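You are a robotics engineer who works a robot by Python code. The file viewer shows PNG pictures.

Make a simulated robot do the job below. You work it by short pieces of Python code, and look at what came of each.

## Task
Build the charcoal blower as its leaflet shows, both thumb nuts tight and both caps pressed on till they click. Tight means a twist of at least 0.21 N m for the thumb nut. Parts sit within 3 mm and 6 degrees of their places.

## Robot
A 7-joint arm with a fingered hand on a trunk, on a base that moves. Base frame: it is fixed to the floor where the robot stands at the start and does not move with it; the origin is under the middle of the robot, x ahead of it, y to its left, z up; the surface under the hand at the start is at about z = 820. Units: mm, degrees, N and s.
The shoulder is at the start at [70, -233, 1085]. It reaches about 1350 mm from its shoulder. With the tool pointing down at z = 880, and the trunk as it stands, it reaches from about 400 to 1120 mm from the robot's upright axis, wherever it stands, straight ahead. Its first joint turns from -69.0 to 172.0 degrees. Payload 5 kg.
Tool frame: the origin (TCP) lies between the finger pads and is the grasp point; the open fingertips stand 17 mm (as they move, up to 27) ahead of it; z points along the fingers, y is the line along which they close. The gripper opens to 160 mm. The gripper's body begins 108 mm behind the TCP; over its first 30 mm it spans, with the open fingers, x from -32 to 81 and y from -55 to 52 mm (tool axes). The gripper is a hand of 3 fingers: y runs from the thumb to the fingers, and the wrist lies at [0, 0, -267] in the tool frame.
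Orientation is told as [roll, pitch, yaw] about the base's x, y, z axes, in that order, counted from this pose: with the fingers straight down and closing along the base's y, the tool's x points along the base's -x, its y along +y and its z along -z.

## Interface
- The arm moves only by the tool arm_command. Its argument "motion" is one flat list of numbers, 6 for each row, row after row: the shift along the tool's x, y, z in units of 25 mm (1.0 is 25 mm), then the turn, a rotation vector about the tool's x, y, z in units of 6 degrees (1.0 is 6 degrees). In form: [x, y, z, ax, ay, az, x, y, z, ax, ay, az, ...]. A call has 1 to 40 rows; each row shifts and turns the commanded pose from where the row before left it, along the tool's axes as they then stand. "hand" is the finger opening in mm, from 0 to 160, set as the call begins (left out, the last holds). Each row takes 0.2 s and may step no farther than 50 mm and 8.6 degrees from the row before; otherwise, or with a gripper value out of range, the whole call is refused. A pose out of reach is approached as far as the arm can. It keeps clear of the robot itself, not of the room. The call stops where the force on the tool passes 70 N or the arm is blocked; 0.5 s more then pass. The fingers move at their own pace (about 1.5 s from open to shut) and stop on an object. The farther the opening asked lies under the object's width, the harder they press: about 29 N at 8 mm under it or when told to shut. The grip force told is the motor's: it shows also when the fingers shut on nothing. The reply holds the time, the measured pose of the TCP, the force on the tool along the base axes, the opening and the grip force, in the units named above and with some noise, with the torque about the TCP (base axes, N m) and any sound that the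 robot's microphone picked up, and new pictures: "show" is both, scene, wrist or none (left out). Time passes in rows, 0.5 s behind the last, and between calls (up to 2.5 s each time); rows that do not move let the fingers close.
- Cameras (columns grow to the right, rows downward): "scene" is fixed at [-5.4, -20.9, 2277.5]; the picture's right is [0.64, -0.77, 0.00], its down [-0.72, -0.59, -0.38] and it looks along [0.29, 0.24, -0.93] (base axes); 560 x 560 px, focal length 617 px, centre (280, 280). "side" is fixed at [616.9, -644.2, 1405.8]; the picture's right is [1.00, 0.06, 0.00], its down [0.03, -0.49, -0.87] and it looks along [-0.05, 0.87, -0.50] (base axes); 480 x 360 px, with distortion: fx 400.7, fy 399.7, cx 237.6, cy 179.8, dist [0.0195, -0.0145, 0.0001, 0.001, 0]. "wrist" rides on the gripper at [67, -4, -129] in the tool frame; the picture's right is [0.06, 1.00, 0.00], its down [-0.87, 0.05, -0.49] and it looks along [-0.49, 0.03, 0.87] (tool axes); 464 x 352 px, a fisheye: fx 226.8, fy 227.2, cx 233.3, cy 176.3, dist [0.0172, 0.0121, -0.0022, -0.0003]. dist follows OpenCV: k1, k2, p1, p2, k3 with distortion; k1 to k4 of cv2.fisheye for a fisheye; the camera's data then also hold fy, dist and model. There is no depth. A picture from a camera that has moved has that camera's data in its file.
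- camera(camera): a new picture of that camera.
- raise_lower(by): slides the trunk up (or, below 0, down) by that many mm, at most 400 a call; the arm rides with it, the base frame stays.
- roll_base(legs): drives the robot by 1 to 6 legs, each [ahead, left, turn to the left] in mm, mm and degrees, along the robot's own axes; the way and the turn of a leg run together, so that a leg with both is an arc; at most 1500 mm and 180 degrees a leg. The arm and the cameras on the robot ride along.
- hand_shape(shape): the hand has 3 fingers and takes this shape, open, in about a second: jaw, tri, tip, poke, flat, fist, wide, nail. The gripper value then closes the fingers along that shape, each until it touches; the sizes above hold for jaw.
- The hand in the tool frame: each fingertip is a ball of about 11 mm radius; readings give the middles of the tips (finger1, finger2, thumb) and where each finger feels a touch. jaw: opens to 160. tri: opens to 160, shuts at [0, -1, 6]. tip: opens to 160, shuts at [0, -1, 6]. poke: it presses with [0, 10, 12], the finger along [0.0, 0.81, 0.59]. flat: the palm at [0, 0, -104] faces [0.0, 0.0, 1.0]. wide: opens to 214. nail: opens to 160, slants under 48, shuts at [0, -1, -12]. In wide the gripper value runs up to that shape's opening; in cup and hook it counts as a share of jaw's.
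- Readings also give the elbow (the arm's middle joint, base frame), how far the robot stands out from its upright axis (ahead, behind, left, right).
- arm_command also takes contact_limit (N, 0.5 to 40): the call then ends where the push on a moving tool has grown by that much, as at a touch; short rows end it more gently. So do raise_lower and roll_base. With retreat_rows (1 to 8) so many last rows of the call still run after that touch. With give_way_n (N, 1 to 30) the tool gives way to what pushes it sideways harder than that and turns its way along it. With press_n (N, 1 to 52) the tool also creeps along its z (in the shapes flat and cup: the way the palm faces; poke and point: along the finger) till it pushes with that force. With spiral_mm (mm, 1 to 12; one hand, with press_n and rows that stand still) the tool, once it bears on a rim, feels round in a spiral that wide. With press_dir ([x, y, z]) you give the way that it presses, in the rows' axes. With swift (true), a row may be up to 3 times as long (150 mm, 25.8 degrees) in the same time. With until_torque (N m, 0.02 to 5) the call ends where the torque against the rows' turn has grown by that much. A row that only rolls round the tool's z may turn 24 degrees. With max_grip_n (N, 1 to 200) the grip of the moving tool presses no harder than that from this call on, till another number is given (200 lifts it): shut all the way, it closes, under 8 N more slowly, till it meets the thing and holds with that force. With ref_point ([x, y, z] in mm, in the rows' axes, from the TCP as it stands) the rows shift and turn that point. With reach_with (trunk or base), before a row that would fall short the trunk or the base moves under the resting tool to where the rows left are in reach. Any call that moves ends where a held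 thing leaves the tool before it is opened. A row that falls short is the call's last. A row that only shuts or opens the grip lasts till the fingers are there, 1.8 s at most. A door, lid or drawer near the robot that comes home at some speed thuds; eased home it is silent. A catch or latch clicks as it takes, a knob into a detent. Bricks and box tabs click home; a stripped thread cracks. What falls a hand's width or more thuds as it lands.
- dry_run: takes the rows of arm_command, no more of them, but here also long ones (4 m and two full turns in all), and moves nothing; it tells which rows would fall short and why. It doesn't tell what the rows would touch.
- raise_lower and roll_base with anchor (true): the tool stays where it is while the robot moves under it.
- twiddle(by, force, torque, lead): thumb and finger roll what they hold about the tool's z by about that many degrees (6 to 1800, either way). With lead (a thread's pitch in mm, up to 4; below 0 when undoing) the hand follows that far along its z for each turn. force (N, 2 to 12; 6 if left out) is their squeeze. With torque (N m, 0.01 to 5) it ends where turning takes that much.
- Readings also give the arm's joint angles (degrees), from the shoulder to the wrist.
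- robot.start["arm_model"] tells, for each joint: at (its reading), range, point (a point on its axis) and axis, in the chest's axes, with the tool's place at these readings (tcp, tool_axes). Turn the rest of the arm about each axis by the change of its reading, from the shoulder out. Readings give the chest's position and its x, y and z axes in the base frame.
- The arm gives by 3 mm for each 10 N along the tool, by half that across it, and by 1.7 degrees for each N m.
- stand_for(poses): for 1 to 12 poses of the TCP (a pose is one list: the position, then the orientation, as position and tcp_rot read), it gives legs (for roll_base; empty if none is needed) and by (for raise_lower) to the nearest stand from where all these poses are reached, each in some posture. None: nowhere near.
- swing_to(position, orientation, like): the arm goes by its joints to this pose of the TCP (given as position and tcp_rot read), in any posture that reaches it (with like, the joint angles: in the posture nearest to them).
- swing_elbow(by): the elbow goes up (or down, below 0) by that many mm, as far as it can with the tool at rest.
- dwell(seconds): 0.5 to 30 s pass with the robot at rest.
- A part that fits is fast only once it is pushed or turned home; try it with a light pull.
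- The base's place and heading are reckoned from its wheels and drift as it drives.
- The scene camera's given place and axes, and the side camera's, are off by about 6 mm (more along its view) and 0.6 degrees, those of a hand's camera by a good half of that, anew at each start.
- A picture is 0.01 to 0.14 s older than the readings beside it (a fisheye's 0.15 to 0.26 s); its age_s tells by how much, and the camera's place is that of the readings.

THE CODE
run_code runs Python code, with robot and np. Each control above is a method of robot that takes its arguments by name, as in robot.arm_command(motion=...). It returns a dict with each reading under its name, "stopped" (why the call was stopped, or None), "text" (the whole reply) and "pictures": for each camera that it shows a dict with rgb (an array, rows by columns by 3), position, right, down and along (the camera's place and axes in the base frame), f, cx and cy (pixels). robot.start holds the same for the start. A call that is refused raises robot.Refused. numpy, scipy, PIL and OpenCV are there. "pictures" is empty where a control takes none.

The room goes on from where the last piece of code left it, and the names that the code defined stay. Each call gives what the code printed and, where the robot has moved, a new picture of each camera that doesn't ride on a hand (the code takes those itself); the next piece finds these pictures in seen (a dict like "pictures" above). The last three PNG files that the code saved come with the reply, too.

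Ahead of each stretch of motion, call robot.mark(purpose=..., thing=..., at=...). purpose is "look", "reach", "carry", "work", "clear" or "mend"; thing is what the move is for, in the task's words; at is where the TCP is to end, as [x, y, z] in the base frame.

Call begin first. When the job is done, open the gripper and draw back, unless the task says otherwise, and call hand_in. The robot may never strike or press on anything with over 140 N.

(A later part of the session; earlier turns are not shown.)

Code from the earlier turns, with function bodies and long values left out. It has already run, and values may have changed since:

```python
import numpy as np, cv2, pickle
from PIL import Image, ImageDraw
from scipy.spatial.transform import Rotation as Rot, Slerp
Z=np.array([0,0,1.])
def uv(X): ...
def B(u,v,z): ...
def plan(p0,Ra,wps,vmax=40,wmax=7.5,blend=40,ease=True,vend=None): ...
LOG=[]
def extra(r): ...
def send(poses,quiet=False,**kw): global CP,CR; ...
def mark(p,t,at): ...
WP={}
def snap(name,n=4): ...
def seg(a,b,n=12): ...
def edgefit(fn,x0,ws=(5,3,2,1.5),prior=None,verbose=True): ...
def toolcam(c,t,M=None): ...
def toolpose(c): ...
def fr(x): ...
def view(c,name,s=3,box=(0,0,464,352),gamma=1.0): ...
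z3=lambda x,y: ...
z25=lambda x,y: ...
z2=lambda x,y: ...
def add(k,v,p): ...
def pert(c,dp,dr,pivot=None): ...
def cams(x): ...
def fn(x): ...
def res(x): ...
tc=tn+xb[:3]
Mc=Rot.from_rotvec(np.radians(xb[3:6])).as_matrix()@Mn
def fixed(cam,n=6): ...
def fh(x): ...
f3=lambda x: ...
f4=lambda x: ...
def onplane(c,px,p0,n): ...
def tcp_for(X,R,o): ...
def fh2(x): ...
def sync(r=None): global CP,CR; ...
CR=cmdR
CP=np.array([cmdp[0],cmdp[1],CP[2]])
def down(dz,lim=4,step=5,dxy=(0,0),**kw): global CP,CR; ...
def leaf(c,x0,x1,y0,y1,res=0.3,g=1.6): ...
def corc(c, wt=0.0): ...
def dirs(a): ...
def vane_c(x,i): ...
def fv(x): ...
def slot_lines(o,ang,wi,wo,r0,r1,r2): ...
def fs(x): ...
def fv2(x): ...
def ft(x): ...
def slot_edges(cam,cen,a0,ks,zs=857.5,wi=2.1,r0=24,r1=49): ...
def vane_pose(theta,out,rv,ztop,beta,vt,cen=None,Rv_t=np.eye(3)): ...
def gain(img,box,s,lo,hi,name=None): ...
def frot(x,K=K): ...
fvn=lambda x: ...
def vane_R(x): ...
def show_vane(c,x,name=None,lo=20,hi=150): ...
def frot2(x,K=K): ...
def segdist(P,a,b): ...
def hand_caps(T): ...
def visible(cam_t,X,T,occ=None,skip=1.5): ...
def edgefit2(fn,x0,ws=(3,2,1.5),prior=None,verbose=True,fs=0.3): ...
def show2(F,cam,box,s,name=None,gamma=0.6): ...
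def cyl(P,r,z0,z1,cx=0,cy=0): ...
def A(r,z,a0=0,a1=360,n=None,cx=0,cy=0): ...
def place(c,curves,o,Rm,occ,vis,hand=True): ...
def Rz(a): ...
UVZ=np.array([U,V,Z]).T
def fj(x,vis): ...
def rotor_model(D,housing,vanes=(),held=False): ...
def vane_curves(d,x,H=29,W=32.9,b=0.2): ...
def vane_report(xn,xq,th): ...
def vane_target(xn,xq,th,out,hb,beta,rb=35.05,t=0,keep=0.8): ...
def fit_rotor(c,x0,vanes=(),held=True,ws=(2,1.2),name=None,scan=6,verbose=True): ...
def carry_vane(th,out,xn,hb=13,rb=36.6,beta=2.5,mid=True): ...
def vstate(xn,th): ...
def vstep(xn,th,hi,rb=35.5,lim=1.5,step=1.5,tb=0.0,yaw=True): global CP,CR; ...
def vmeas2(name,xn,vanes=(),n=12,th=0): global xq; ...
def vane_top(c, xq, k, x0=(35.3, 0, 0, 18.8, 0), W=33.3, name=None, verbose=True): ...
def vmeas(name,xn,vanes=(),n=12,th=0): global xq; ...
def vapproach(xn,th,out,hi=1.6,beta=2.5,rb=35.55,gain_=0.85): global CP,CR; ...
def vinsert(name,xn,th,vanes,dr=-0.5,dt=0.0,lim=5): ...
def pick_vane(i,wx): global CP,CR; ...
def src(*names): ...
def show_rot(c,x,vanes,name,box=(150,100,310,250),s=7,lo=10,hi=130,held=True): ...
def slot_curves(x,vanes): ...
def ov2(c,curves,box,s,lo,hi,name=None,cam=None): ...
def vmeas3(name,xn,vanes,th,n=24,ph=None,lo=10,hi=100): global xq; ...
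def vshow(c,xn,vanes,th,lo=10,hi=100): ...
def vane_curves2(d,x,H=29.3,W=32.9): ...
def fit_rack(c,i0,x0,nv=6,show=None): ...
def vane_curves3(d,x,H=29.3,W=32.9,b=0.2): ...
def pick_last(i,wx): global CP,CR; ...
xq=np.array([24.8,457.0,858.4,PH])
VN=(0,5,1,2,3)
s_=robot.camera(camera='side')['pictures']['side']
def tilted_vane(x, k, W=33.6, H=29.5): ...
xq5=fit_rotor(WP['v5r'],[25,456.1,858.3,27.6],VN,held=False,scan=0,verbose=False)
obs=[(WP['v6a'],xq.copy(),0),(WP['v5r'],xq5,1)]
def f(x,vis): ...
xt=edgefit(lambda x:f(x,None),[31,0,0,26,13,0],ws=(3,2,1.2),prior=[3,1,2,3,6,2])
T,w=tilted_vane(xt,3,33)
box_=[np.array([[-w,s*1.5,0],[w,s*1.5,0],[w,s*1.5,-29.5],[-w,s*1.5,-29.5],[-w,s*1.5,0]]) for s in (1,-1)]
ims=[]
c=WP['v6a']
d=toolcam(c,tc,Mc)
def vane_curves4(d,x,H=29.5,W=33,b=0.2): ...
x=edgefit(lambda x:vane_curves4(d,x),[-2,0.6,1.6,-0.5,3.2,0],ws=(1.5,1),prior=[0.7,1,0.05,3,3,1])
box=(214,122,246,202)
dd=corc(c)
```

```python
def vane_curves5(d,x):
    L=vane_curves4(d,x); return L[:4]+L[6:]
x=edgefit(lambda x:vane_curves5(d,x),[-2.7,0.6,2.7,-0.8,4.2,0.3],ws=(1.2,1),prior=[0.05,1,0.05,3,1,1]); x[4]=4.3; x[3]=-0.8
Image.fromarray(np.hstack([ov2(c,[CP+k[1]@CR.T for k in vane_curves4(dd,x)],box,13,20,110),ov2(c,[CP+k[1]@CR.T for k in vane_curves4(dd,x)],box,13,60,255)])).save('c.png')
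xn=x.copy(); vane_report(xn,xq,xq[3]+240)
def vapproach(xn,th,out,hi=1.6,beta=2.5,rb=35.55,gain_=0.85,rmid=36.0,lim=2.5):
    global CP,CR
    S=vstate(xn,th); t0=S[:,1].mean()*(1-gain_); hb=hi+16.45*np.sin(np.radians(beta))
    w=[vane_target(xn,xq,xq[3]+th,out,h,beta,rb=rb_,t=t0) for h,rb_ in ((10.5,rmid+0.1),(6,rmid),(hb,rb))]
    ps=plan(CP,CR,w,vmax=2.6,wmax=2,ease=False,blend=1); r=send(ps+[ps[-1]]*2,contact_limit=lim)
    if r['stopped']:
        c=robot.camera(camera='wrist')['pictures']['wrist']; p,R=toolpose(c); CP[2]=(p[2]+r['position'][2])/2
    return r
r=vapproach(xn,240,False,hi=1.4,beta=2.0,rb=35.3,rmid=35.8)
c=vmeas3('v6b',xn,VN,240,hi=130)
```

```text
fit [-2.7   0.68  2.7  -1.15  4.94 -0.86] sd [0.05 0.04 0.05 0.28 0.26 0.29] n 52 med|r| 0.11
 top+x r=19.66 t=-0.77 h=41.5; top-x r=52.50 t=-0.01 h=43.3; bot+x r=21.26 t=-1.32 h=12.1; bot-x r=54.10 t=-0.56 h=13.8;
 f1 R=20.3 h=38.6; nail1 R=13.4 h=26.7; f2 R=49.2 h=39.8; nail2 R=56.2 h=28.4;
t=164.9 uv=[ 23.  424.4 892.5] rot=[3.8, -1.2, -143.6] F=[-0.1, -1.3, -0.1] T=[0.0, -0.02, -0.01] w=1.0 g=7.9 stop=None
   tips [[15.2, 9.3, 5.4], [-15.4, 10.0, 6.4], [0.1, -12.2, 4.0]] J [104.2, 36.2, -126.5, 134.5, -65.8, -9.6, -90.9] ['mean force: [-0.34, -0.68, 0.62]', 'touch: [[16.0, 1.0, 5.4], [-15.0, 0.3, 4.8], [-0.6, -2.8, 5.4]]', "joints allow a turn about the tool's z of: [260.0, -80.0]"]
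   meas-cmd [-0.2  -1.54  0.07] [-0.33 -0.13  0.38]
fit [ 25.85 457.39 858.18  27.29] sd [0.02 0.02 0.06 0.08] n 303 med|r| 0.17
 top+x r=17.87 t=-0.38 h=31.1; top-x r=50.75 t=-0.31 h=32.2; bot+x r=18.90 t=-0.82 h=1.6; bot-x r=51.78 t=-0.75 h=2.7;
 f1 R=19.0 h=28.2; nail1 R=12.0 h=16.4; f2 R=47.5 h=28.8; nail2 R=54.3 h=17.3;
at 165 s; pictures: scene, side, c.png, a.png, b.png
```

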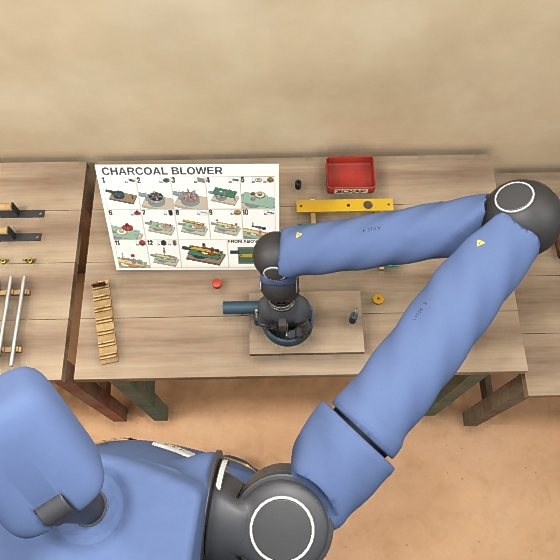

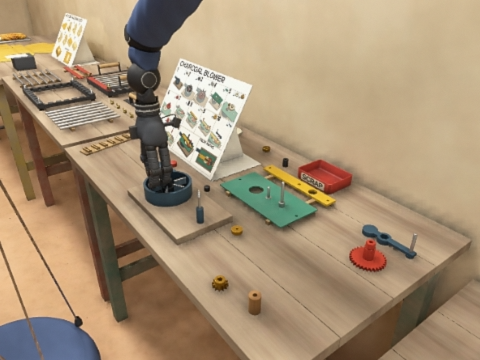

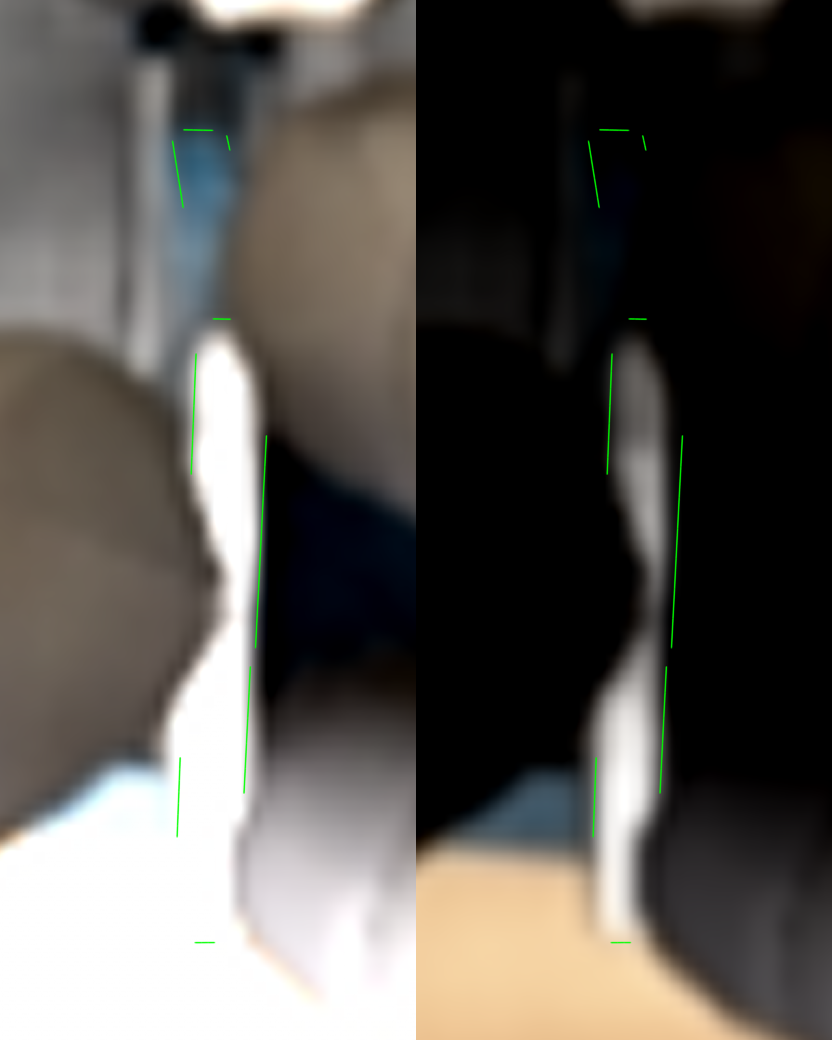

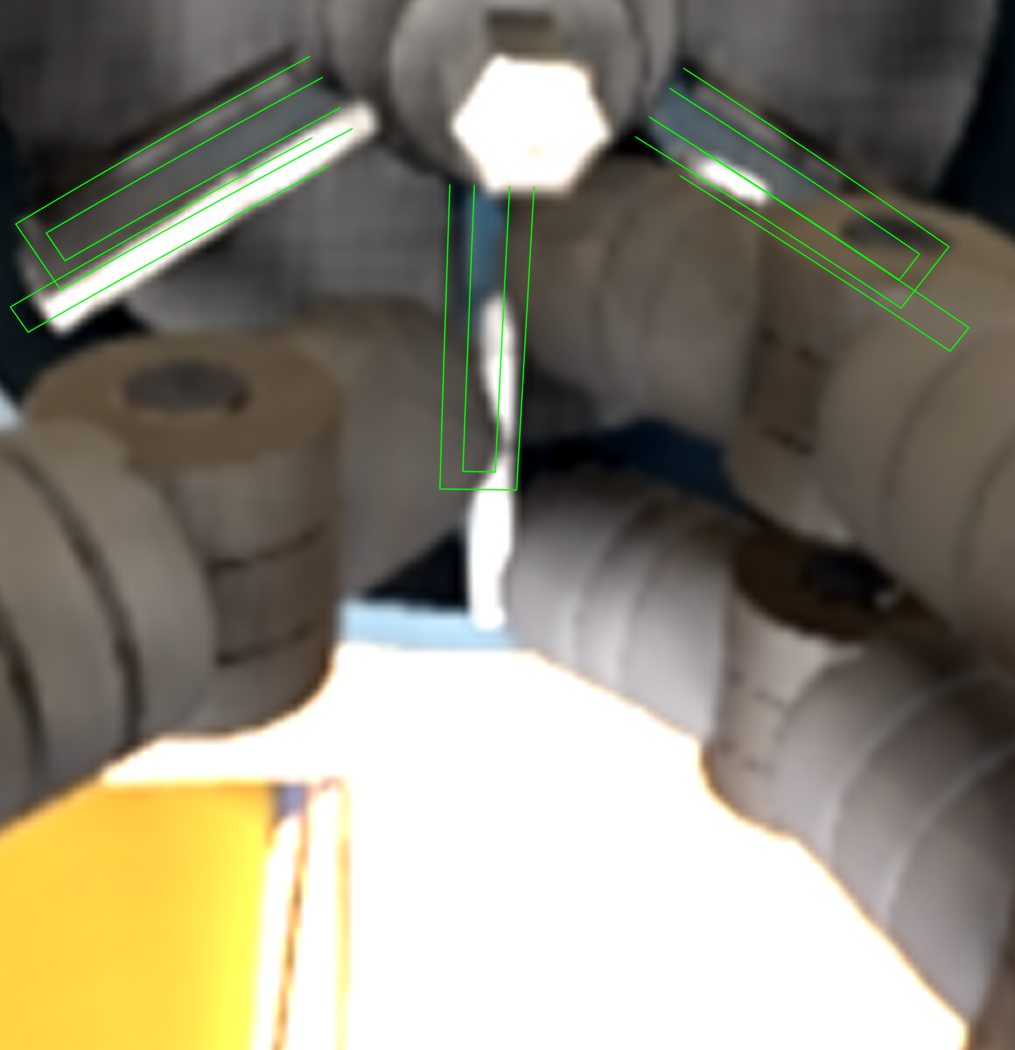

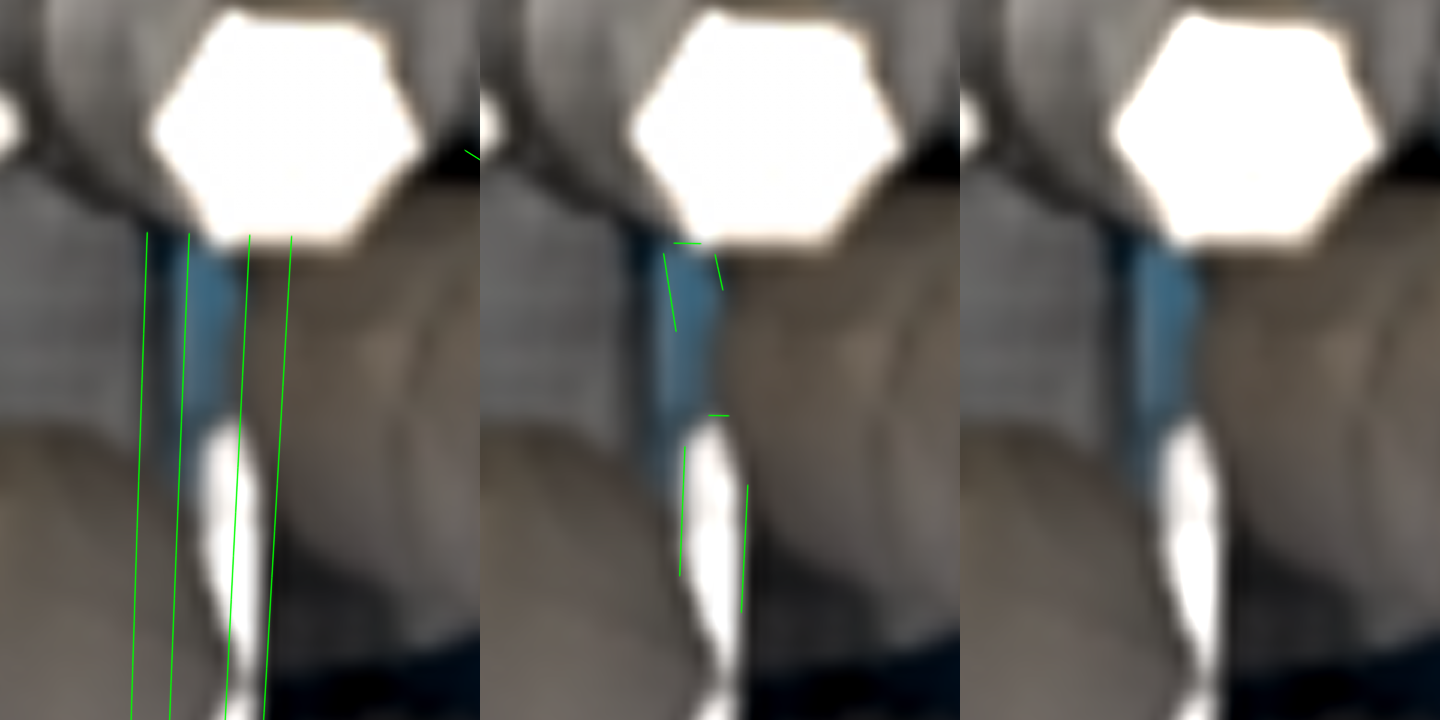

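```python
r=vstep(xn,240,0.6,rb=35.3,tb=0.1,yaw=False,lim=3)
c=vmeas3('v6c',xn,VN,240,hi=110)
```

```text
step dr -0.04 dt 0.89 dyaw 0.00 dz 1.0
t=165.7 uv=[ 23.19 424.63 892.1 ] rot=[3.8, -1.2, -143.6] F=[-0.4, -0.2, -1.0] T=[0.01, -0.01, 0.0] w=0.1 g=7.6 stop=None
   tips [[14.5, 8.7, 6.9], [-15.4, 10.0, 6.4], [0.0, -10.9, 3.9]] J [104.0, 36.2, -126.5, 134.5, -65.7, -9.8, -91.0] ['touch: [[14.9, 0.4, 5.4], [-15.1, 1.1, 4.3], [-0.2, -1.1, 4.0]]', "joints allow a turn about the tool's z of: [260.0, -80.0]"]
   meas-cmd [-0.9  -1.3   0.67] [-0.33 -0.13  0.38]
fit [ 26.62 457.54 858.34  27.25] sd [0.02 0.02 0.06 0.08] n 305 med|r| 0.11
 top+x r=18.01 t=-0.24 h=29.9; top-x r=50.89 t=-0.15 h=31.1; bot+x r=19.04 t=-0.68 h=0.4; bot-x r=51.92 t=-0.59 h=1.6;
 f1 R=19.2 h=27.1; nail1 R=12.2 h=15.3; f2 R=47.7 h=27.7; nail2 R=54.5 h=16.1;
at 166 s; pictures: scene, side, a.png, b.png
```

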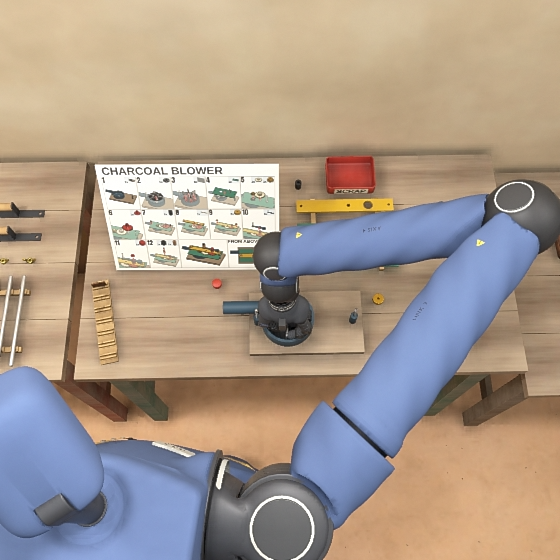

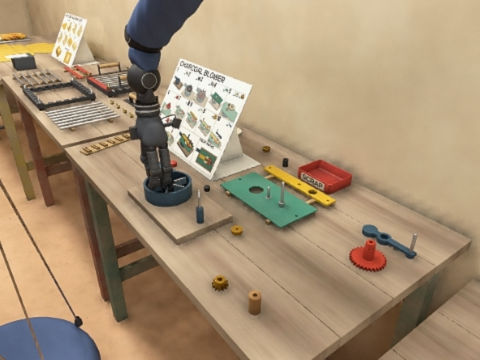

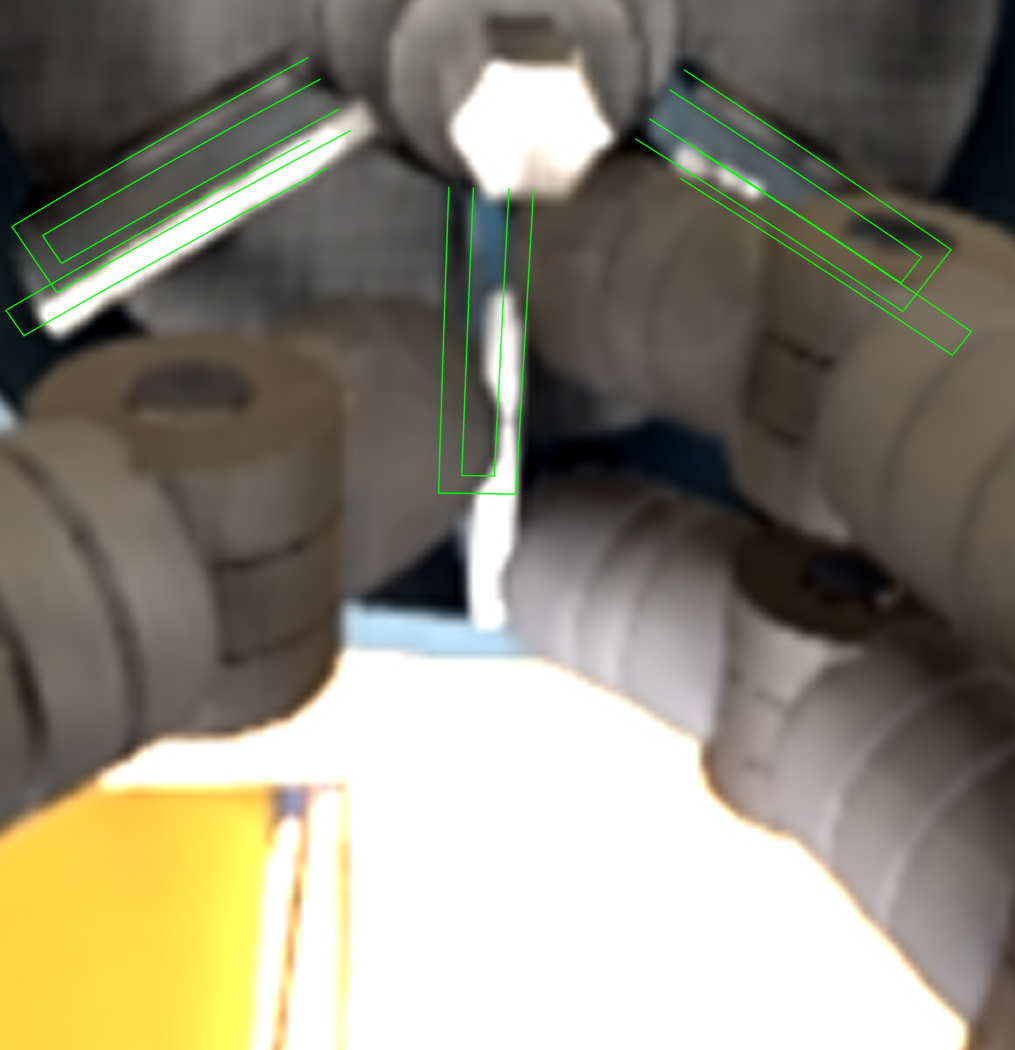

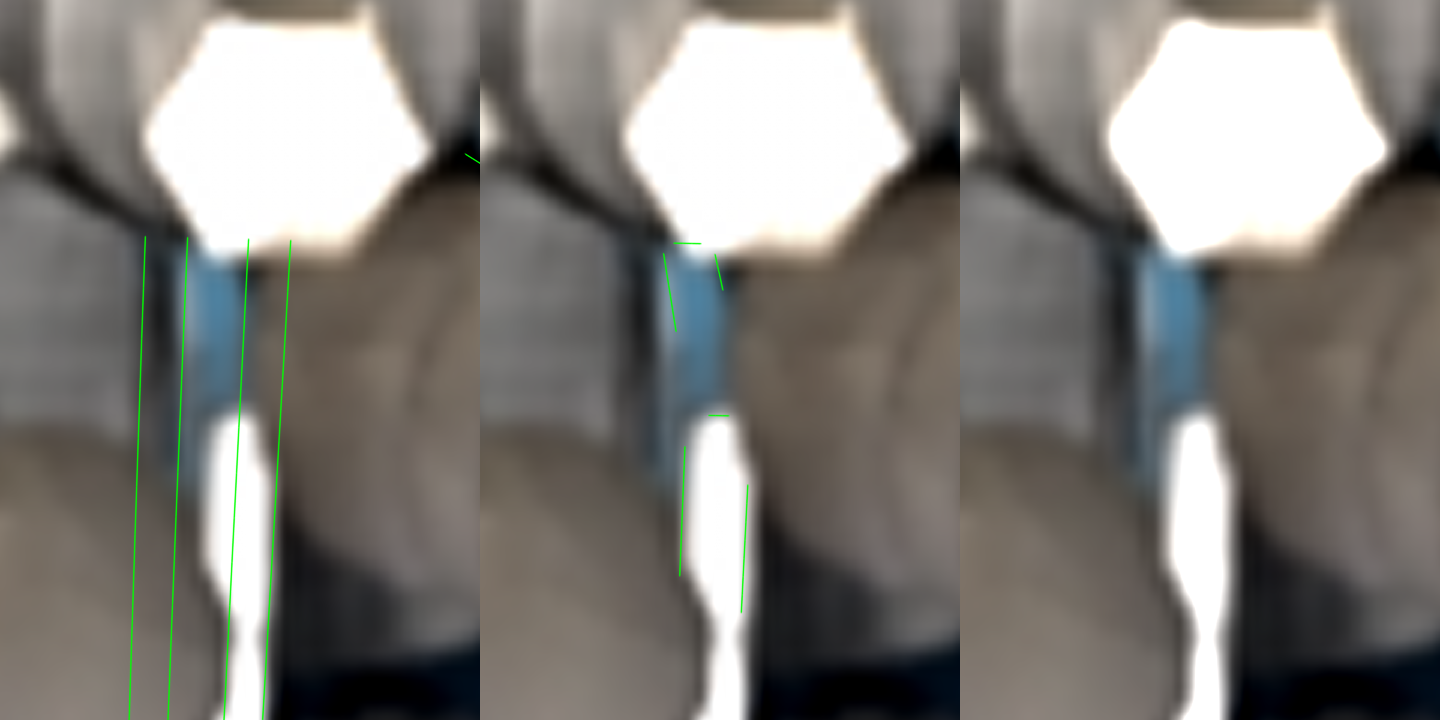

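```python
xn[1]+=0.2
e,n=dirs(xq[3]+240)
r=down(5.8,lim=5,step=1.2,dxy=tuple(uv(0.3*n-0.2*e)[:2]))
c=vmeas3('v6d',xn,VN,240,n=12,hi=130)
box=(212,122,252,202)
Image.fromarray(np.hstack([gain(WP[k]['rgb'],box,10,10,255) for k in ('v6a','v6c','v6d')])).save('c.png')
```

```text
t=167.5 uv=[ 23.67 424.11 886.7 ] rot=[3.8, -1.2, -143.6] F=[-0.4, 0.1, 1.5] T=[0.01, 0.03, -0.01] w=0.4 g=8.1 stop=stopped in row 5: the force on the tool changed by as much as was asked; the commanded pose now lies on the row's line, as far along as the tool got
   tips [[15.2, 10.2, 5.9], [-15.5, 9.6, 6.1], [0.0, -10.9, 3.9]] J [103.7, 36.3, -126.6, 134.3, -65.7, -10.0, -91.2] ['touch: [[15.8, 2.0, 5.8], [-18.6, 3.9, 5.2], [0.2, -1.9, 4.7]]', "joints allow a turn about the tool's z of: [260.0, -80.0]", "stopped in row 5: the force on the tool changed by as much as was asked; the commanded pose now lies on the row's line, as far along as the tool got"]
   meas-cmd [-0.73 -2.01  1.07] [-0.33 -0.13  0.38]
fit [ 26.44 457.32 858.42  27.11] sd [0.03 0.03 0.07 0.09] n 282 med|r| 0.22
 top+x r=17.59 t=0.47 h=25.9; top-x r=50.47 t=0.64 h=27.1; bot+x r=18.61 t=0.04 h=-3.5; bot-x r=51.49 t=0.21 h=-2.4;
 f1 R=19.0 h=23.1; nail1 R=12.1 h=11.3; f2 R=47.4 h=23.7; nail2 R=54.1 h=12.2;
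at 168 s; pictures: scene, side, a.png, b.png, c.png
```

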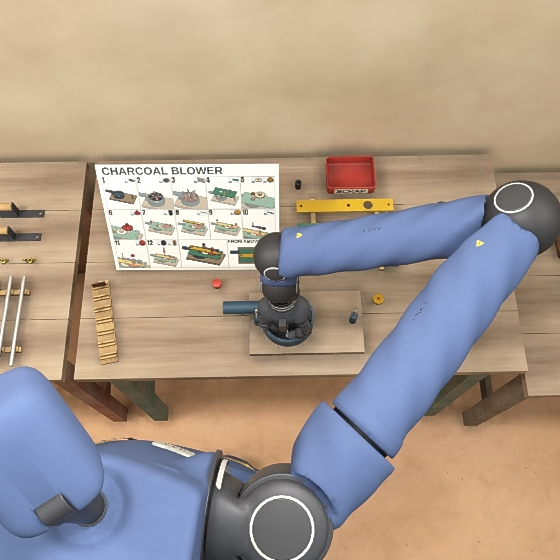

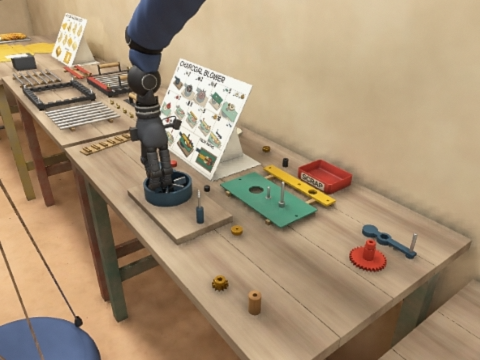

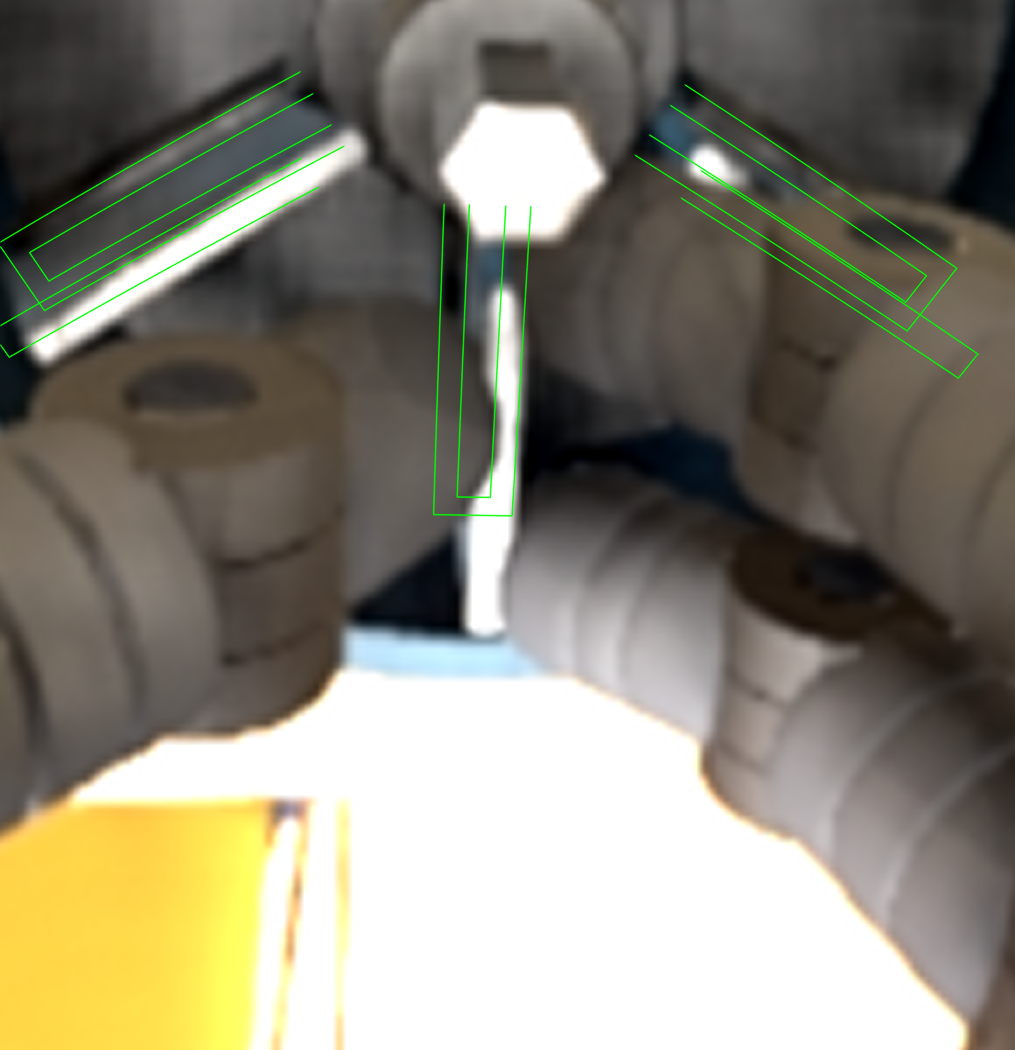

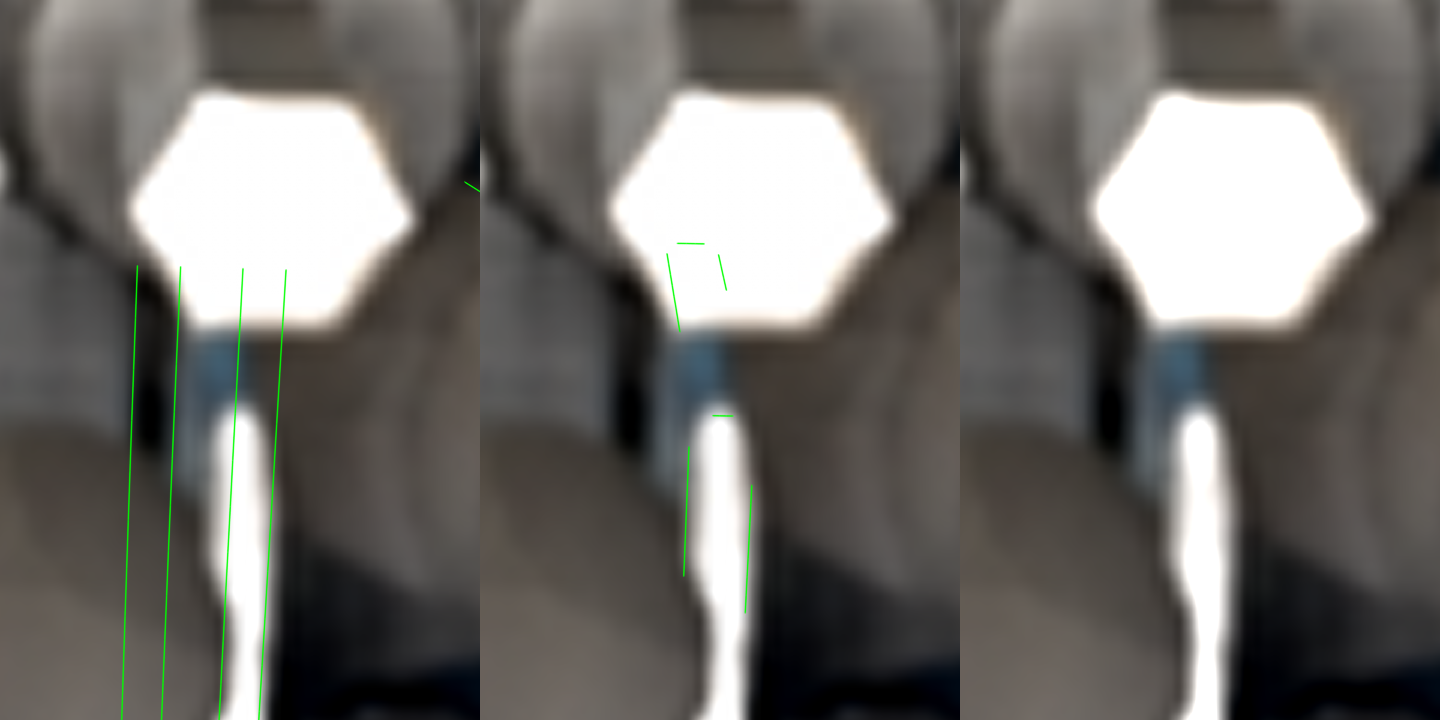

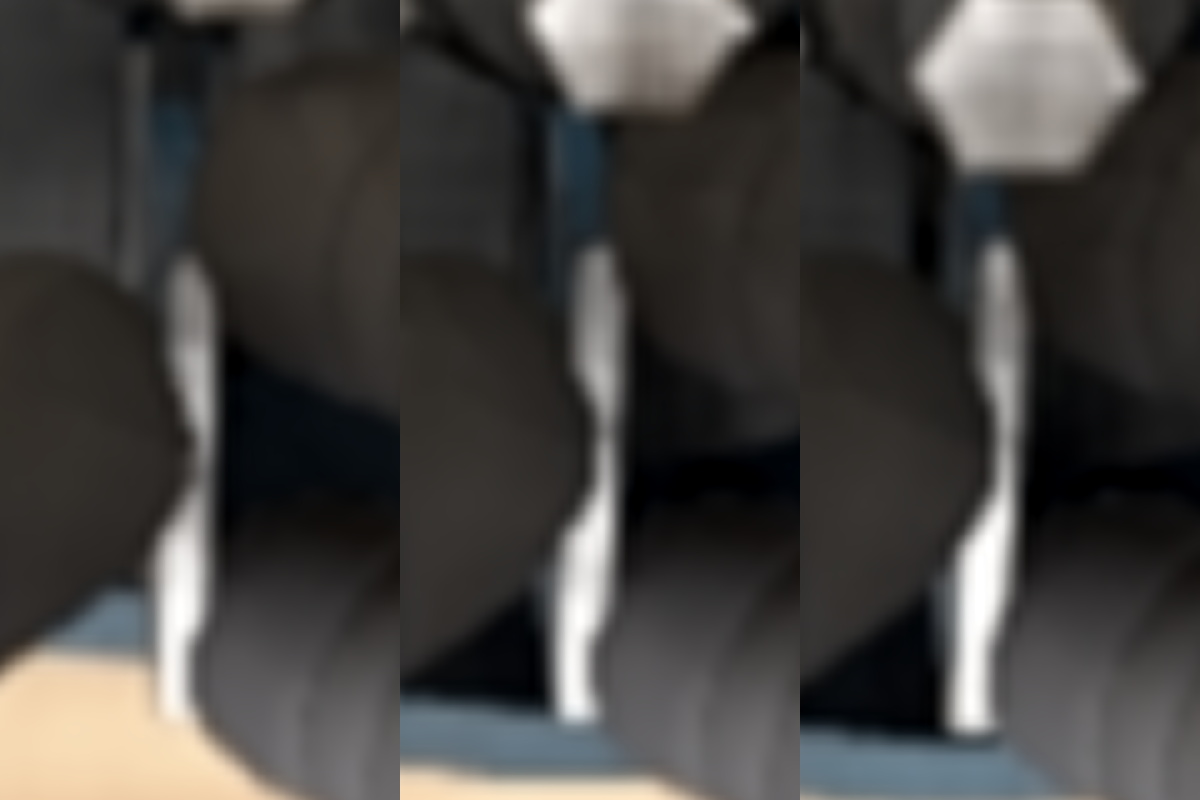

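```python
mark('mend','vane',CP)
def pivot(p,R,piv,rv):
    Q=Rot.from_rotvec(np.radians(rv)).as_matrix(); return piv+Q@(p-piv),Q@R
e,n=dirs(xq[3]+240); top=CP+CR@xn[:3]
xn2=xn.copy(); xn2[5]-=3.0; xn2[2]-=0.4
vane_report(xn2,xq,xq[3]+240)
ps=[]
for s,dz,dr in ((0.0,1.5,0),(0.5,2.6,-0.5),(1,2.8,-1.3)):
    p,R=pivot(CP,CR,top,n*3.5*s); ps.append((p+Z*dz+e*dr,R))
r=send(ps+[ps[-1]]*2)
xn=xn2
c=vmeas3('v6e',xn,VN,240,n=16,hi=130)
Image.fromarray(np.hstack([gain(WP[k]['rgb'],box,10,10,255) for k in ('v6c','v6d','v6e')])).save('c.png')
```

```text
top+x r=17.63 t=0.44 h=25.5; top-x r=50.41 t=0.63 h=28.3; bot+x r=20.20 t=0.01 h=-3.9; bot-x r=52.98 t=0.20 h=-1.0;
 f1 R=19.0 h=23.1; nail1 R=12.1 h=11.3; f2 R=47.4 h=23.7; nail2 R=54.1 h=12.2;
t=168.7 uv=[ 24.2  425.22 890.1 ] rot=[3.4, 2.4, -143.7] F=[-2.2, -2.0, -1.6] T=[-0.04, 0.04, 0.01] w=0.1 g=8.1 stop=None
   tips [[15.1, 8.1, 6.3], [-15.0, 10.4, 6.2], [0.0, -10.9, 3.9]] J [103.7, 36.7, -126.7, 136.2, -65.6, -14.5, -89.7] ['mean force: [-1.8, -1.4, -0.8]', 'touch: [[16.1, 2.4, 6.6], [-15.2, 1.1, 5.0], [-0.7, -1.6, 4.5]]', "joints allow a turn about the tool's z of: [260.0, -80.0]"]
   meas-cmd [-0.26 -2.03 -0.38] [0.03 0.   0.27]
fit [ 26.2  457.99 858.49  27.25] sd [0.02 0.03 0.06 0.08] n 288 med|r| 0.19
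 top+x r=16.96 t=0.67 h=29.2; top-x r=49.85 t=0.79 h=30.1; bot+x r=17.74 t=0.24 h=-0.3; bot-x r=50.62 t=0.36 h=0.6;
 f1 R=18.5 h=26.9; nail1 R=11.1 h=15.5; f2 R=46.6 h=25.6; nail2 R=52.6 h=13.7;
at 169 s; pictures: scene, side, a.png, b.png, c.png
```

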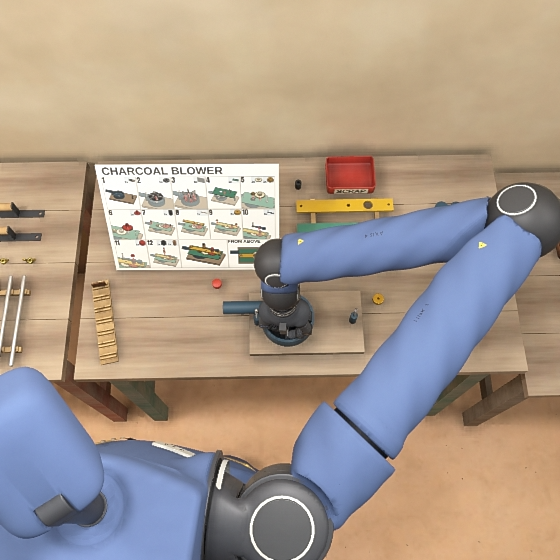

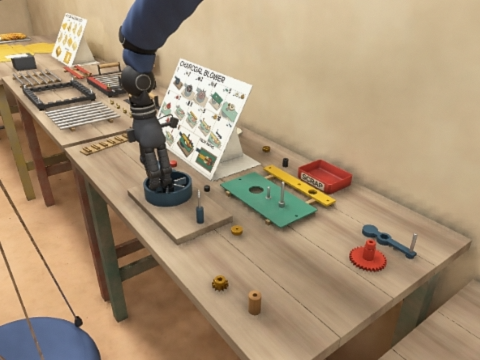

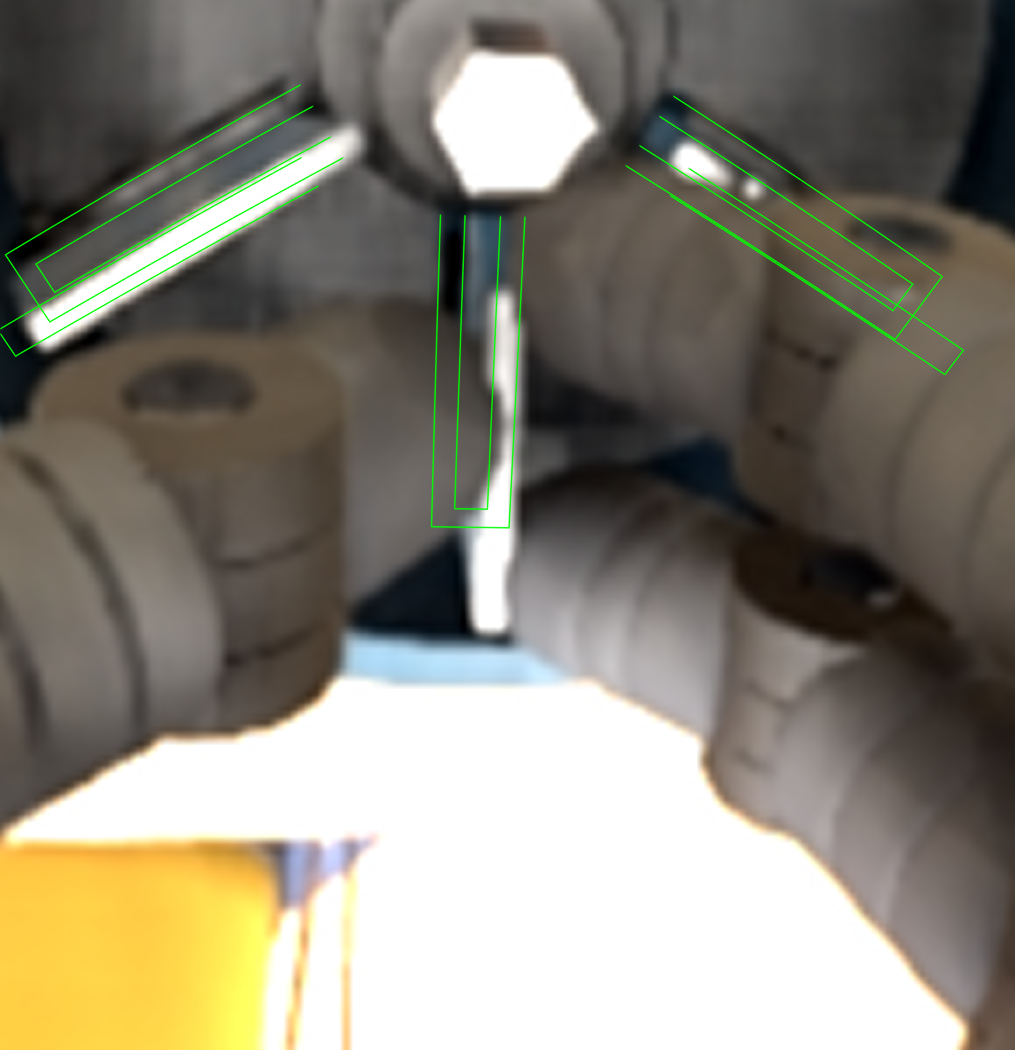

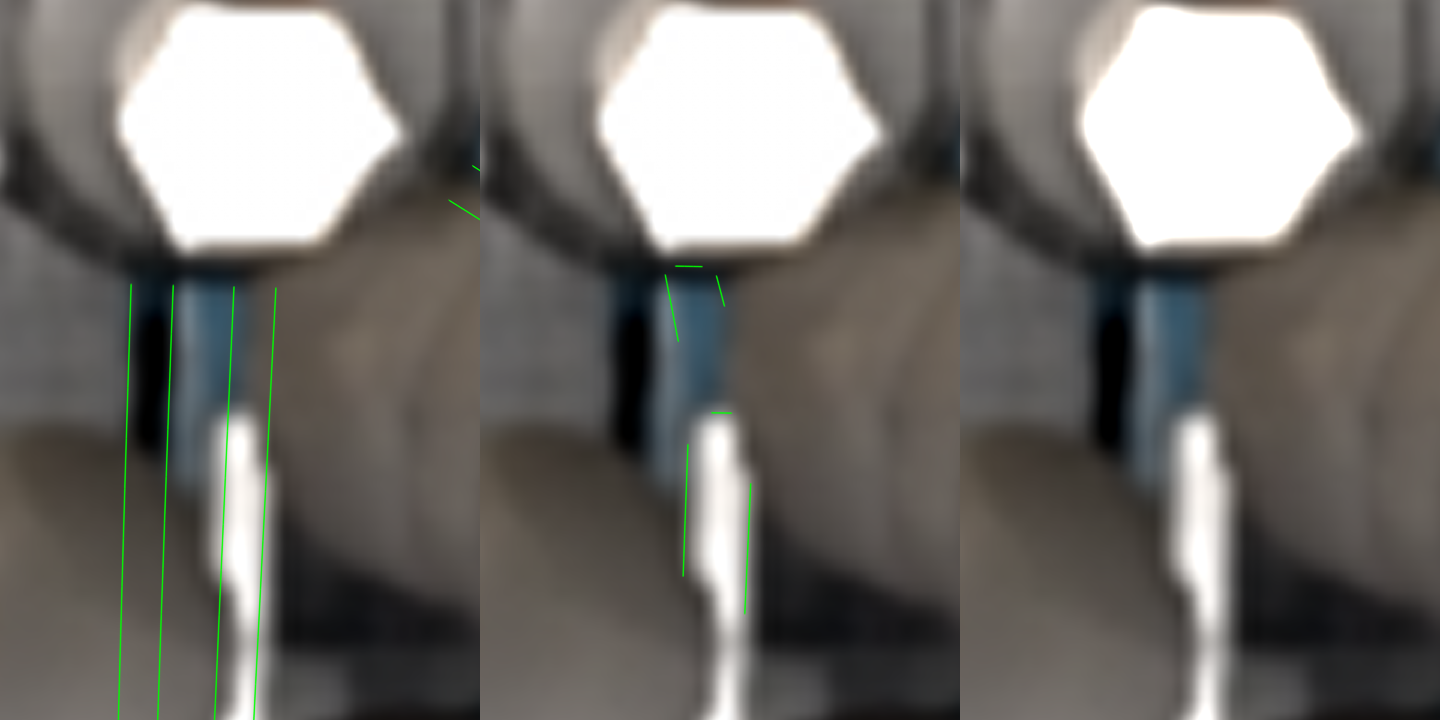

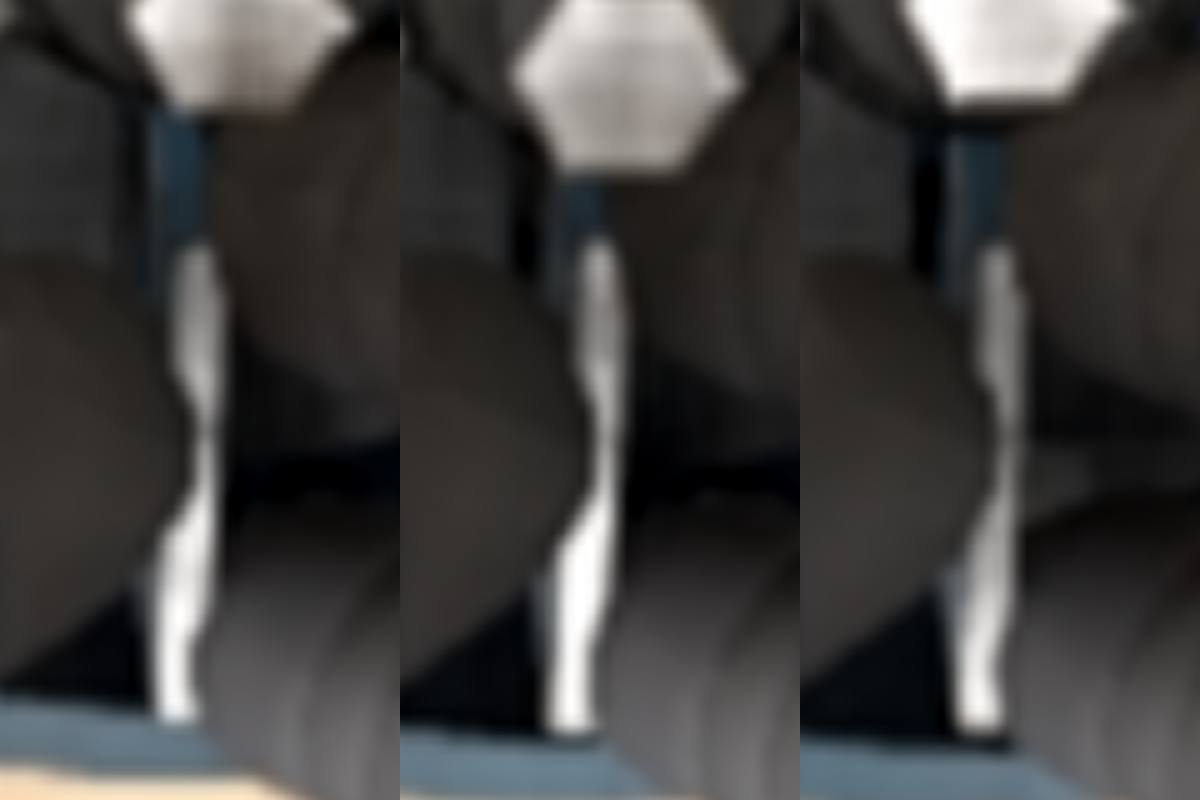

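```python
r=down(5.5,lim=7,step=1.2,dxy=tuple(uv(-0.1*n+0.1*e)[:2]))
c=vmeas3('v6f',xn,VN,240,n=16,hi=130)
Image.fromarray(np.hstack([gain(WP[k]['rgb'],box,10,10,255) for k in ('v6c','v6d','v6e','v6f')])).save('c.png')
```

```text
t=170.1 uv=[ 23.56 426.65 884.7 ] rot=[3.4, 2.4, -143.7] F=[-2.7, -3.4, 2.7] T=[-0.06, 0.02, -0.06] w=0.1 g=8.0 stop=None
   tips [[15.1, 8.1, 6.3], [-15.0, 10.4, 6.2], [0.0, -10.9, 3.9]] J [103.2, 36.7, -126.8, 135.9, -65.5, -15.0, -90.0] ['touch: [[18.0, 5.1, 7.1], [-17.6, 5.8, 4.7], [0.5, -1.1, 5.1]]', "joints allow a turn about the tool's z of: [260.0, -80.0]"]
   meas-cmd [-0.79 -0.5  -0.28] [0.03 0.   0.27]
fit [ 26.1  457.79 856.4   27.37] sd [0.02 0.03 0.06 0.07] n 287 med|r| 0.17
 top+x r=16.86 t=0.62 h=25.8; top-x r=49.74 t=0.67 h=26.7; bot+x r=17.63 t=0.19 h=-3.7; bot-x r=50.51 t=0.24 h=-2.8;
 f1 R=18.4 h=23.5; nail1 R=11.0 h=12.1; f2 R=46.5 h=22.2; nail2 R=52.5 h=10.3;
at 170 s; pictures: scene, side, a.png, b.png, c.png
```

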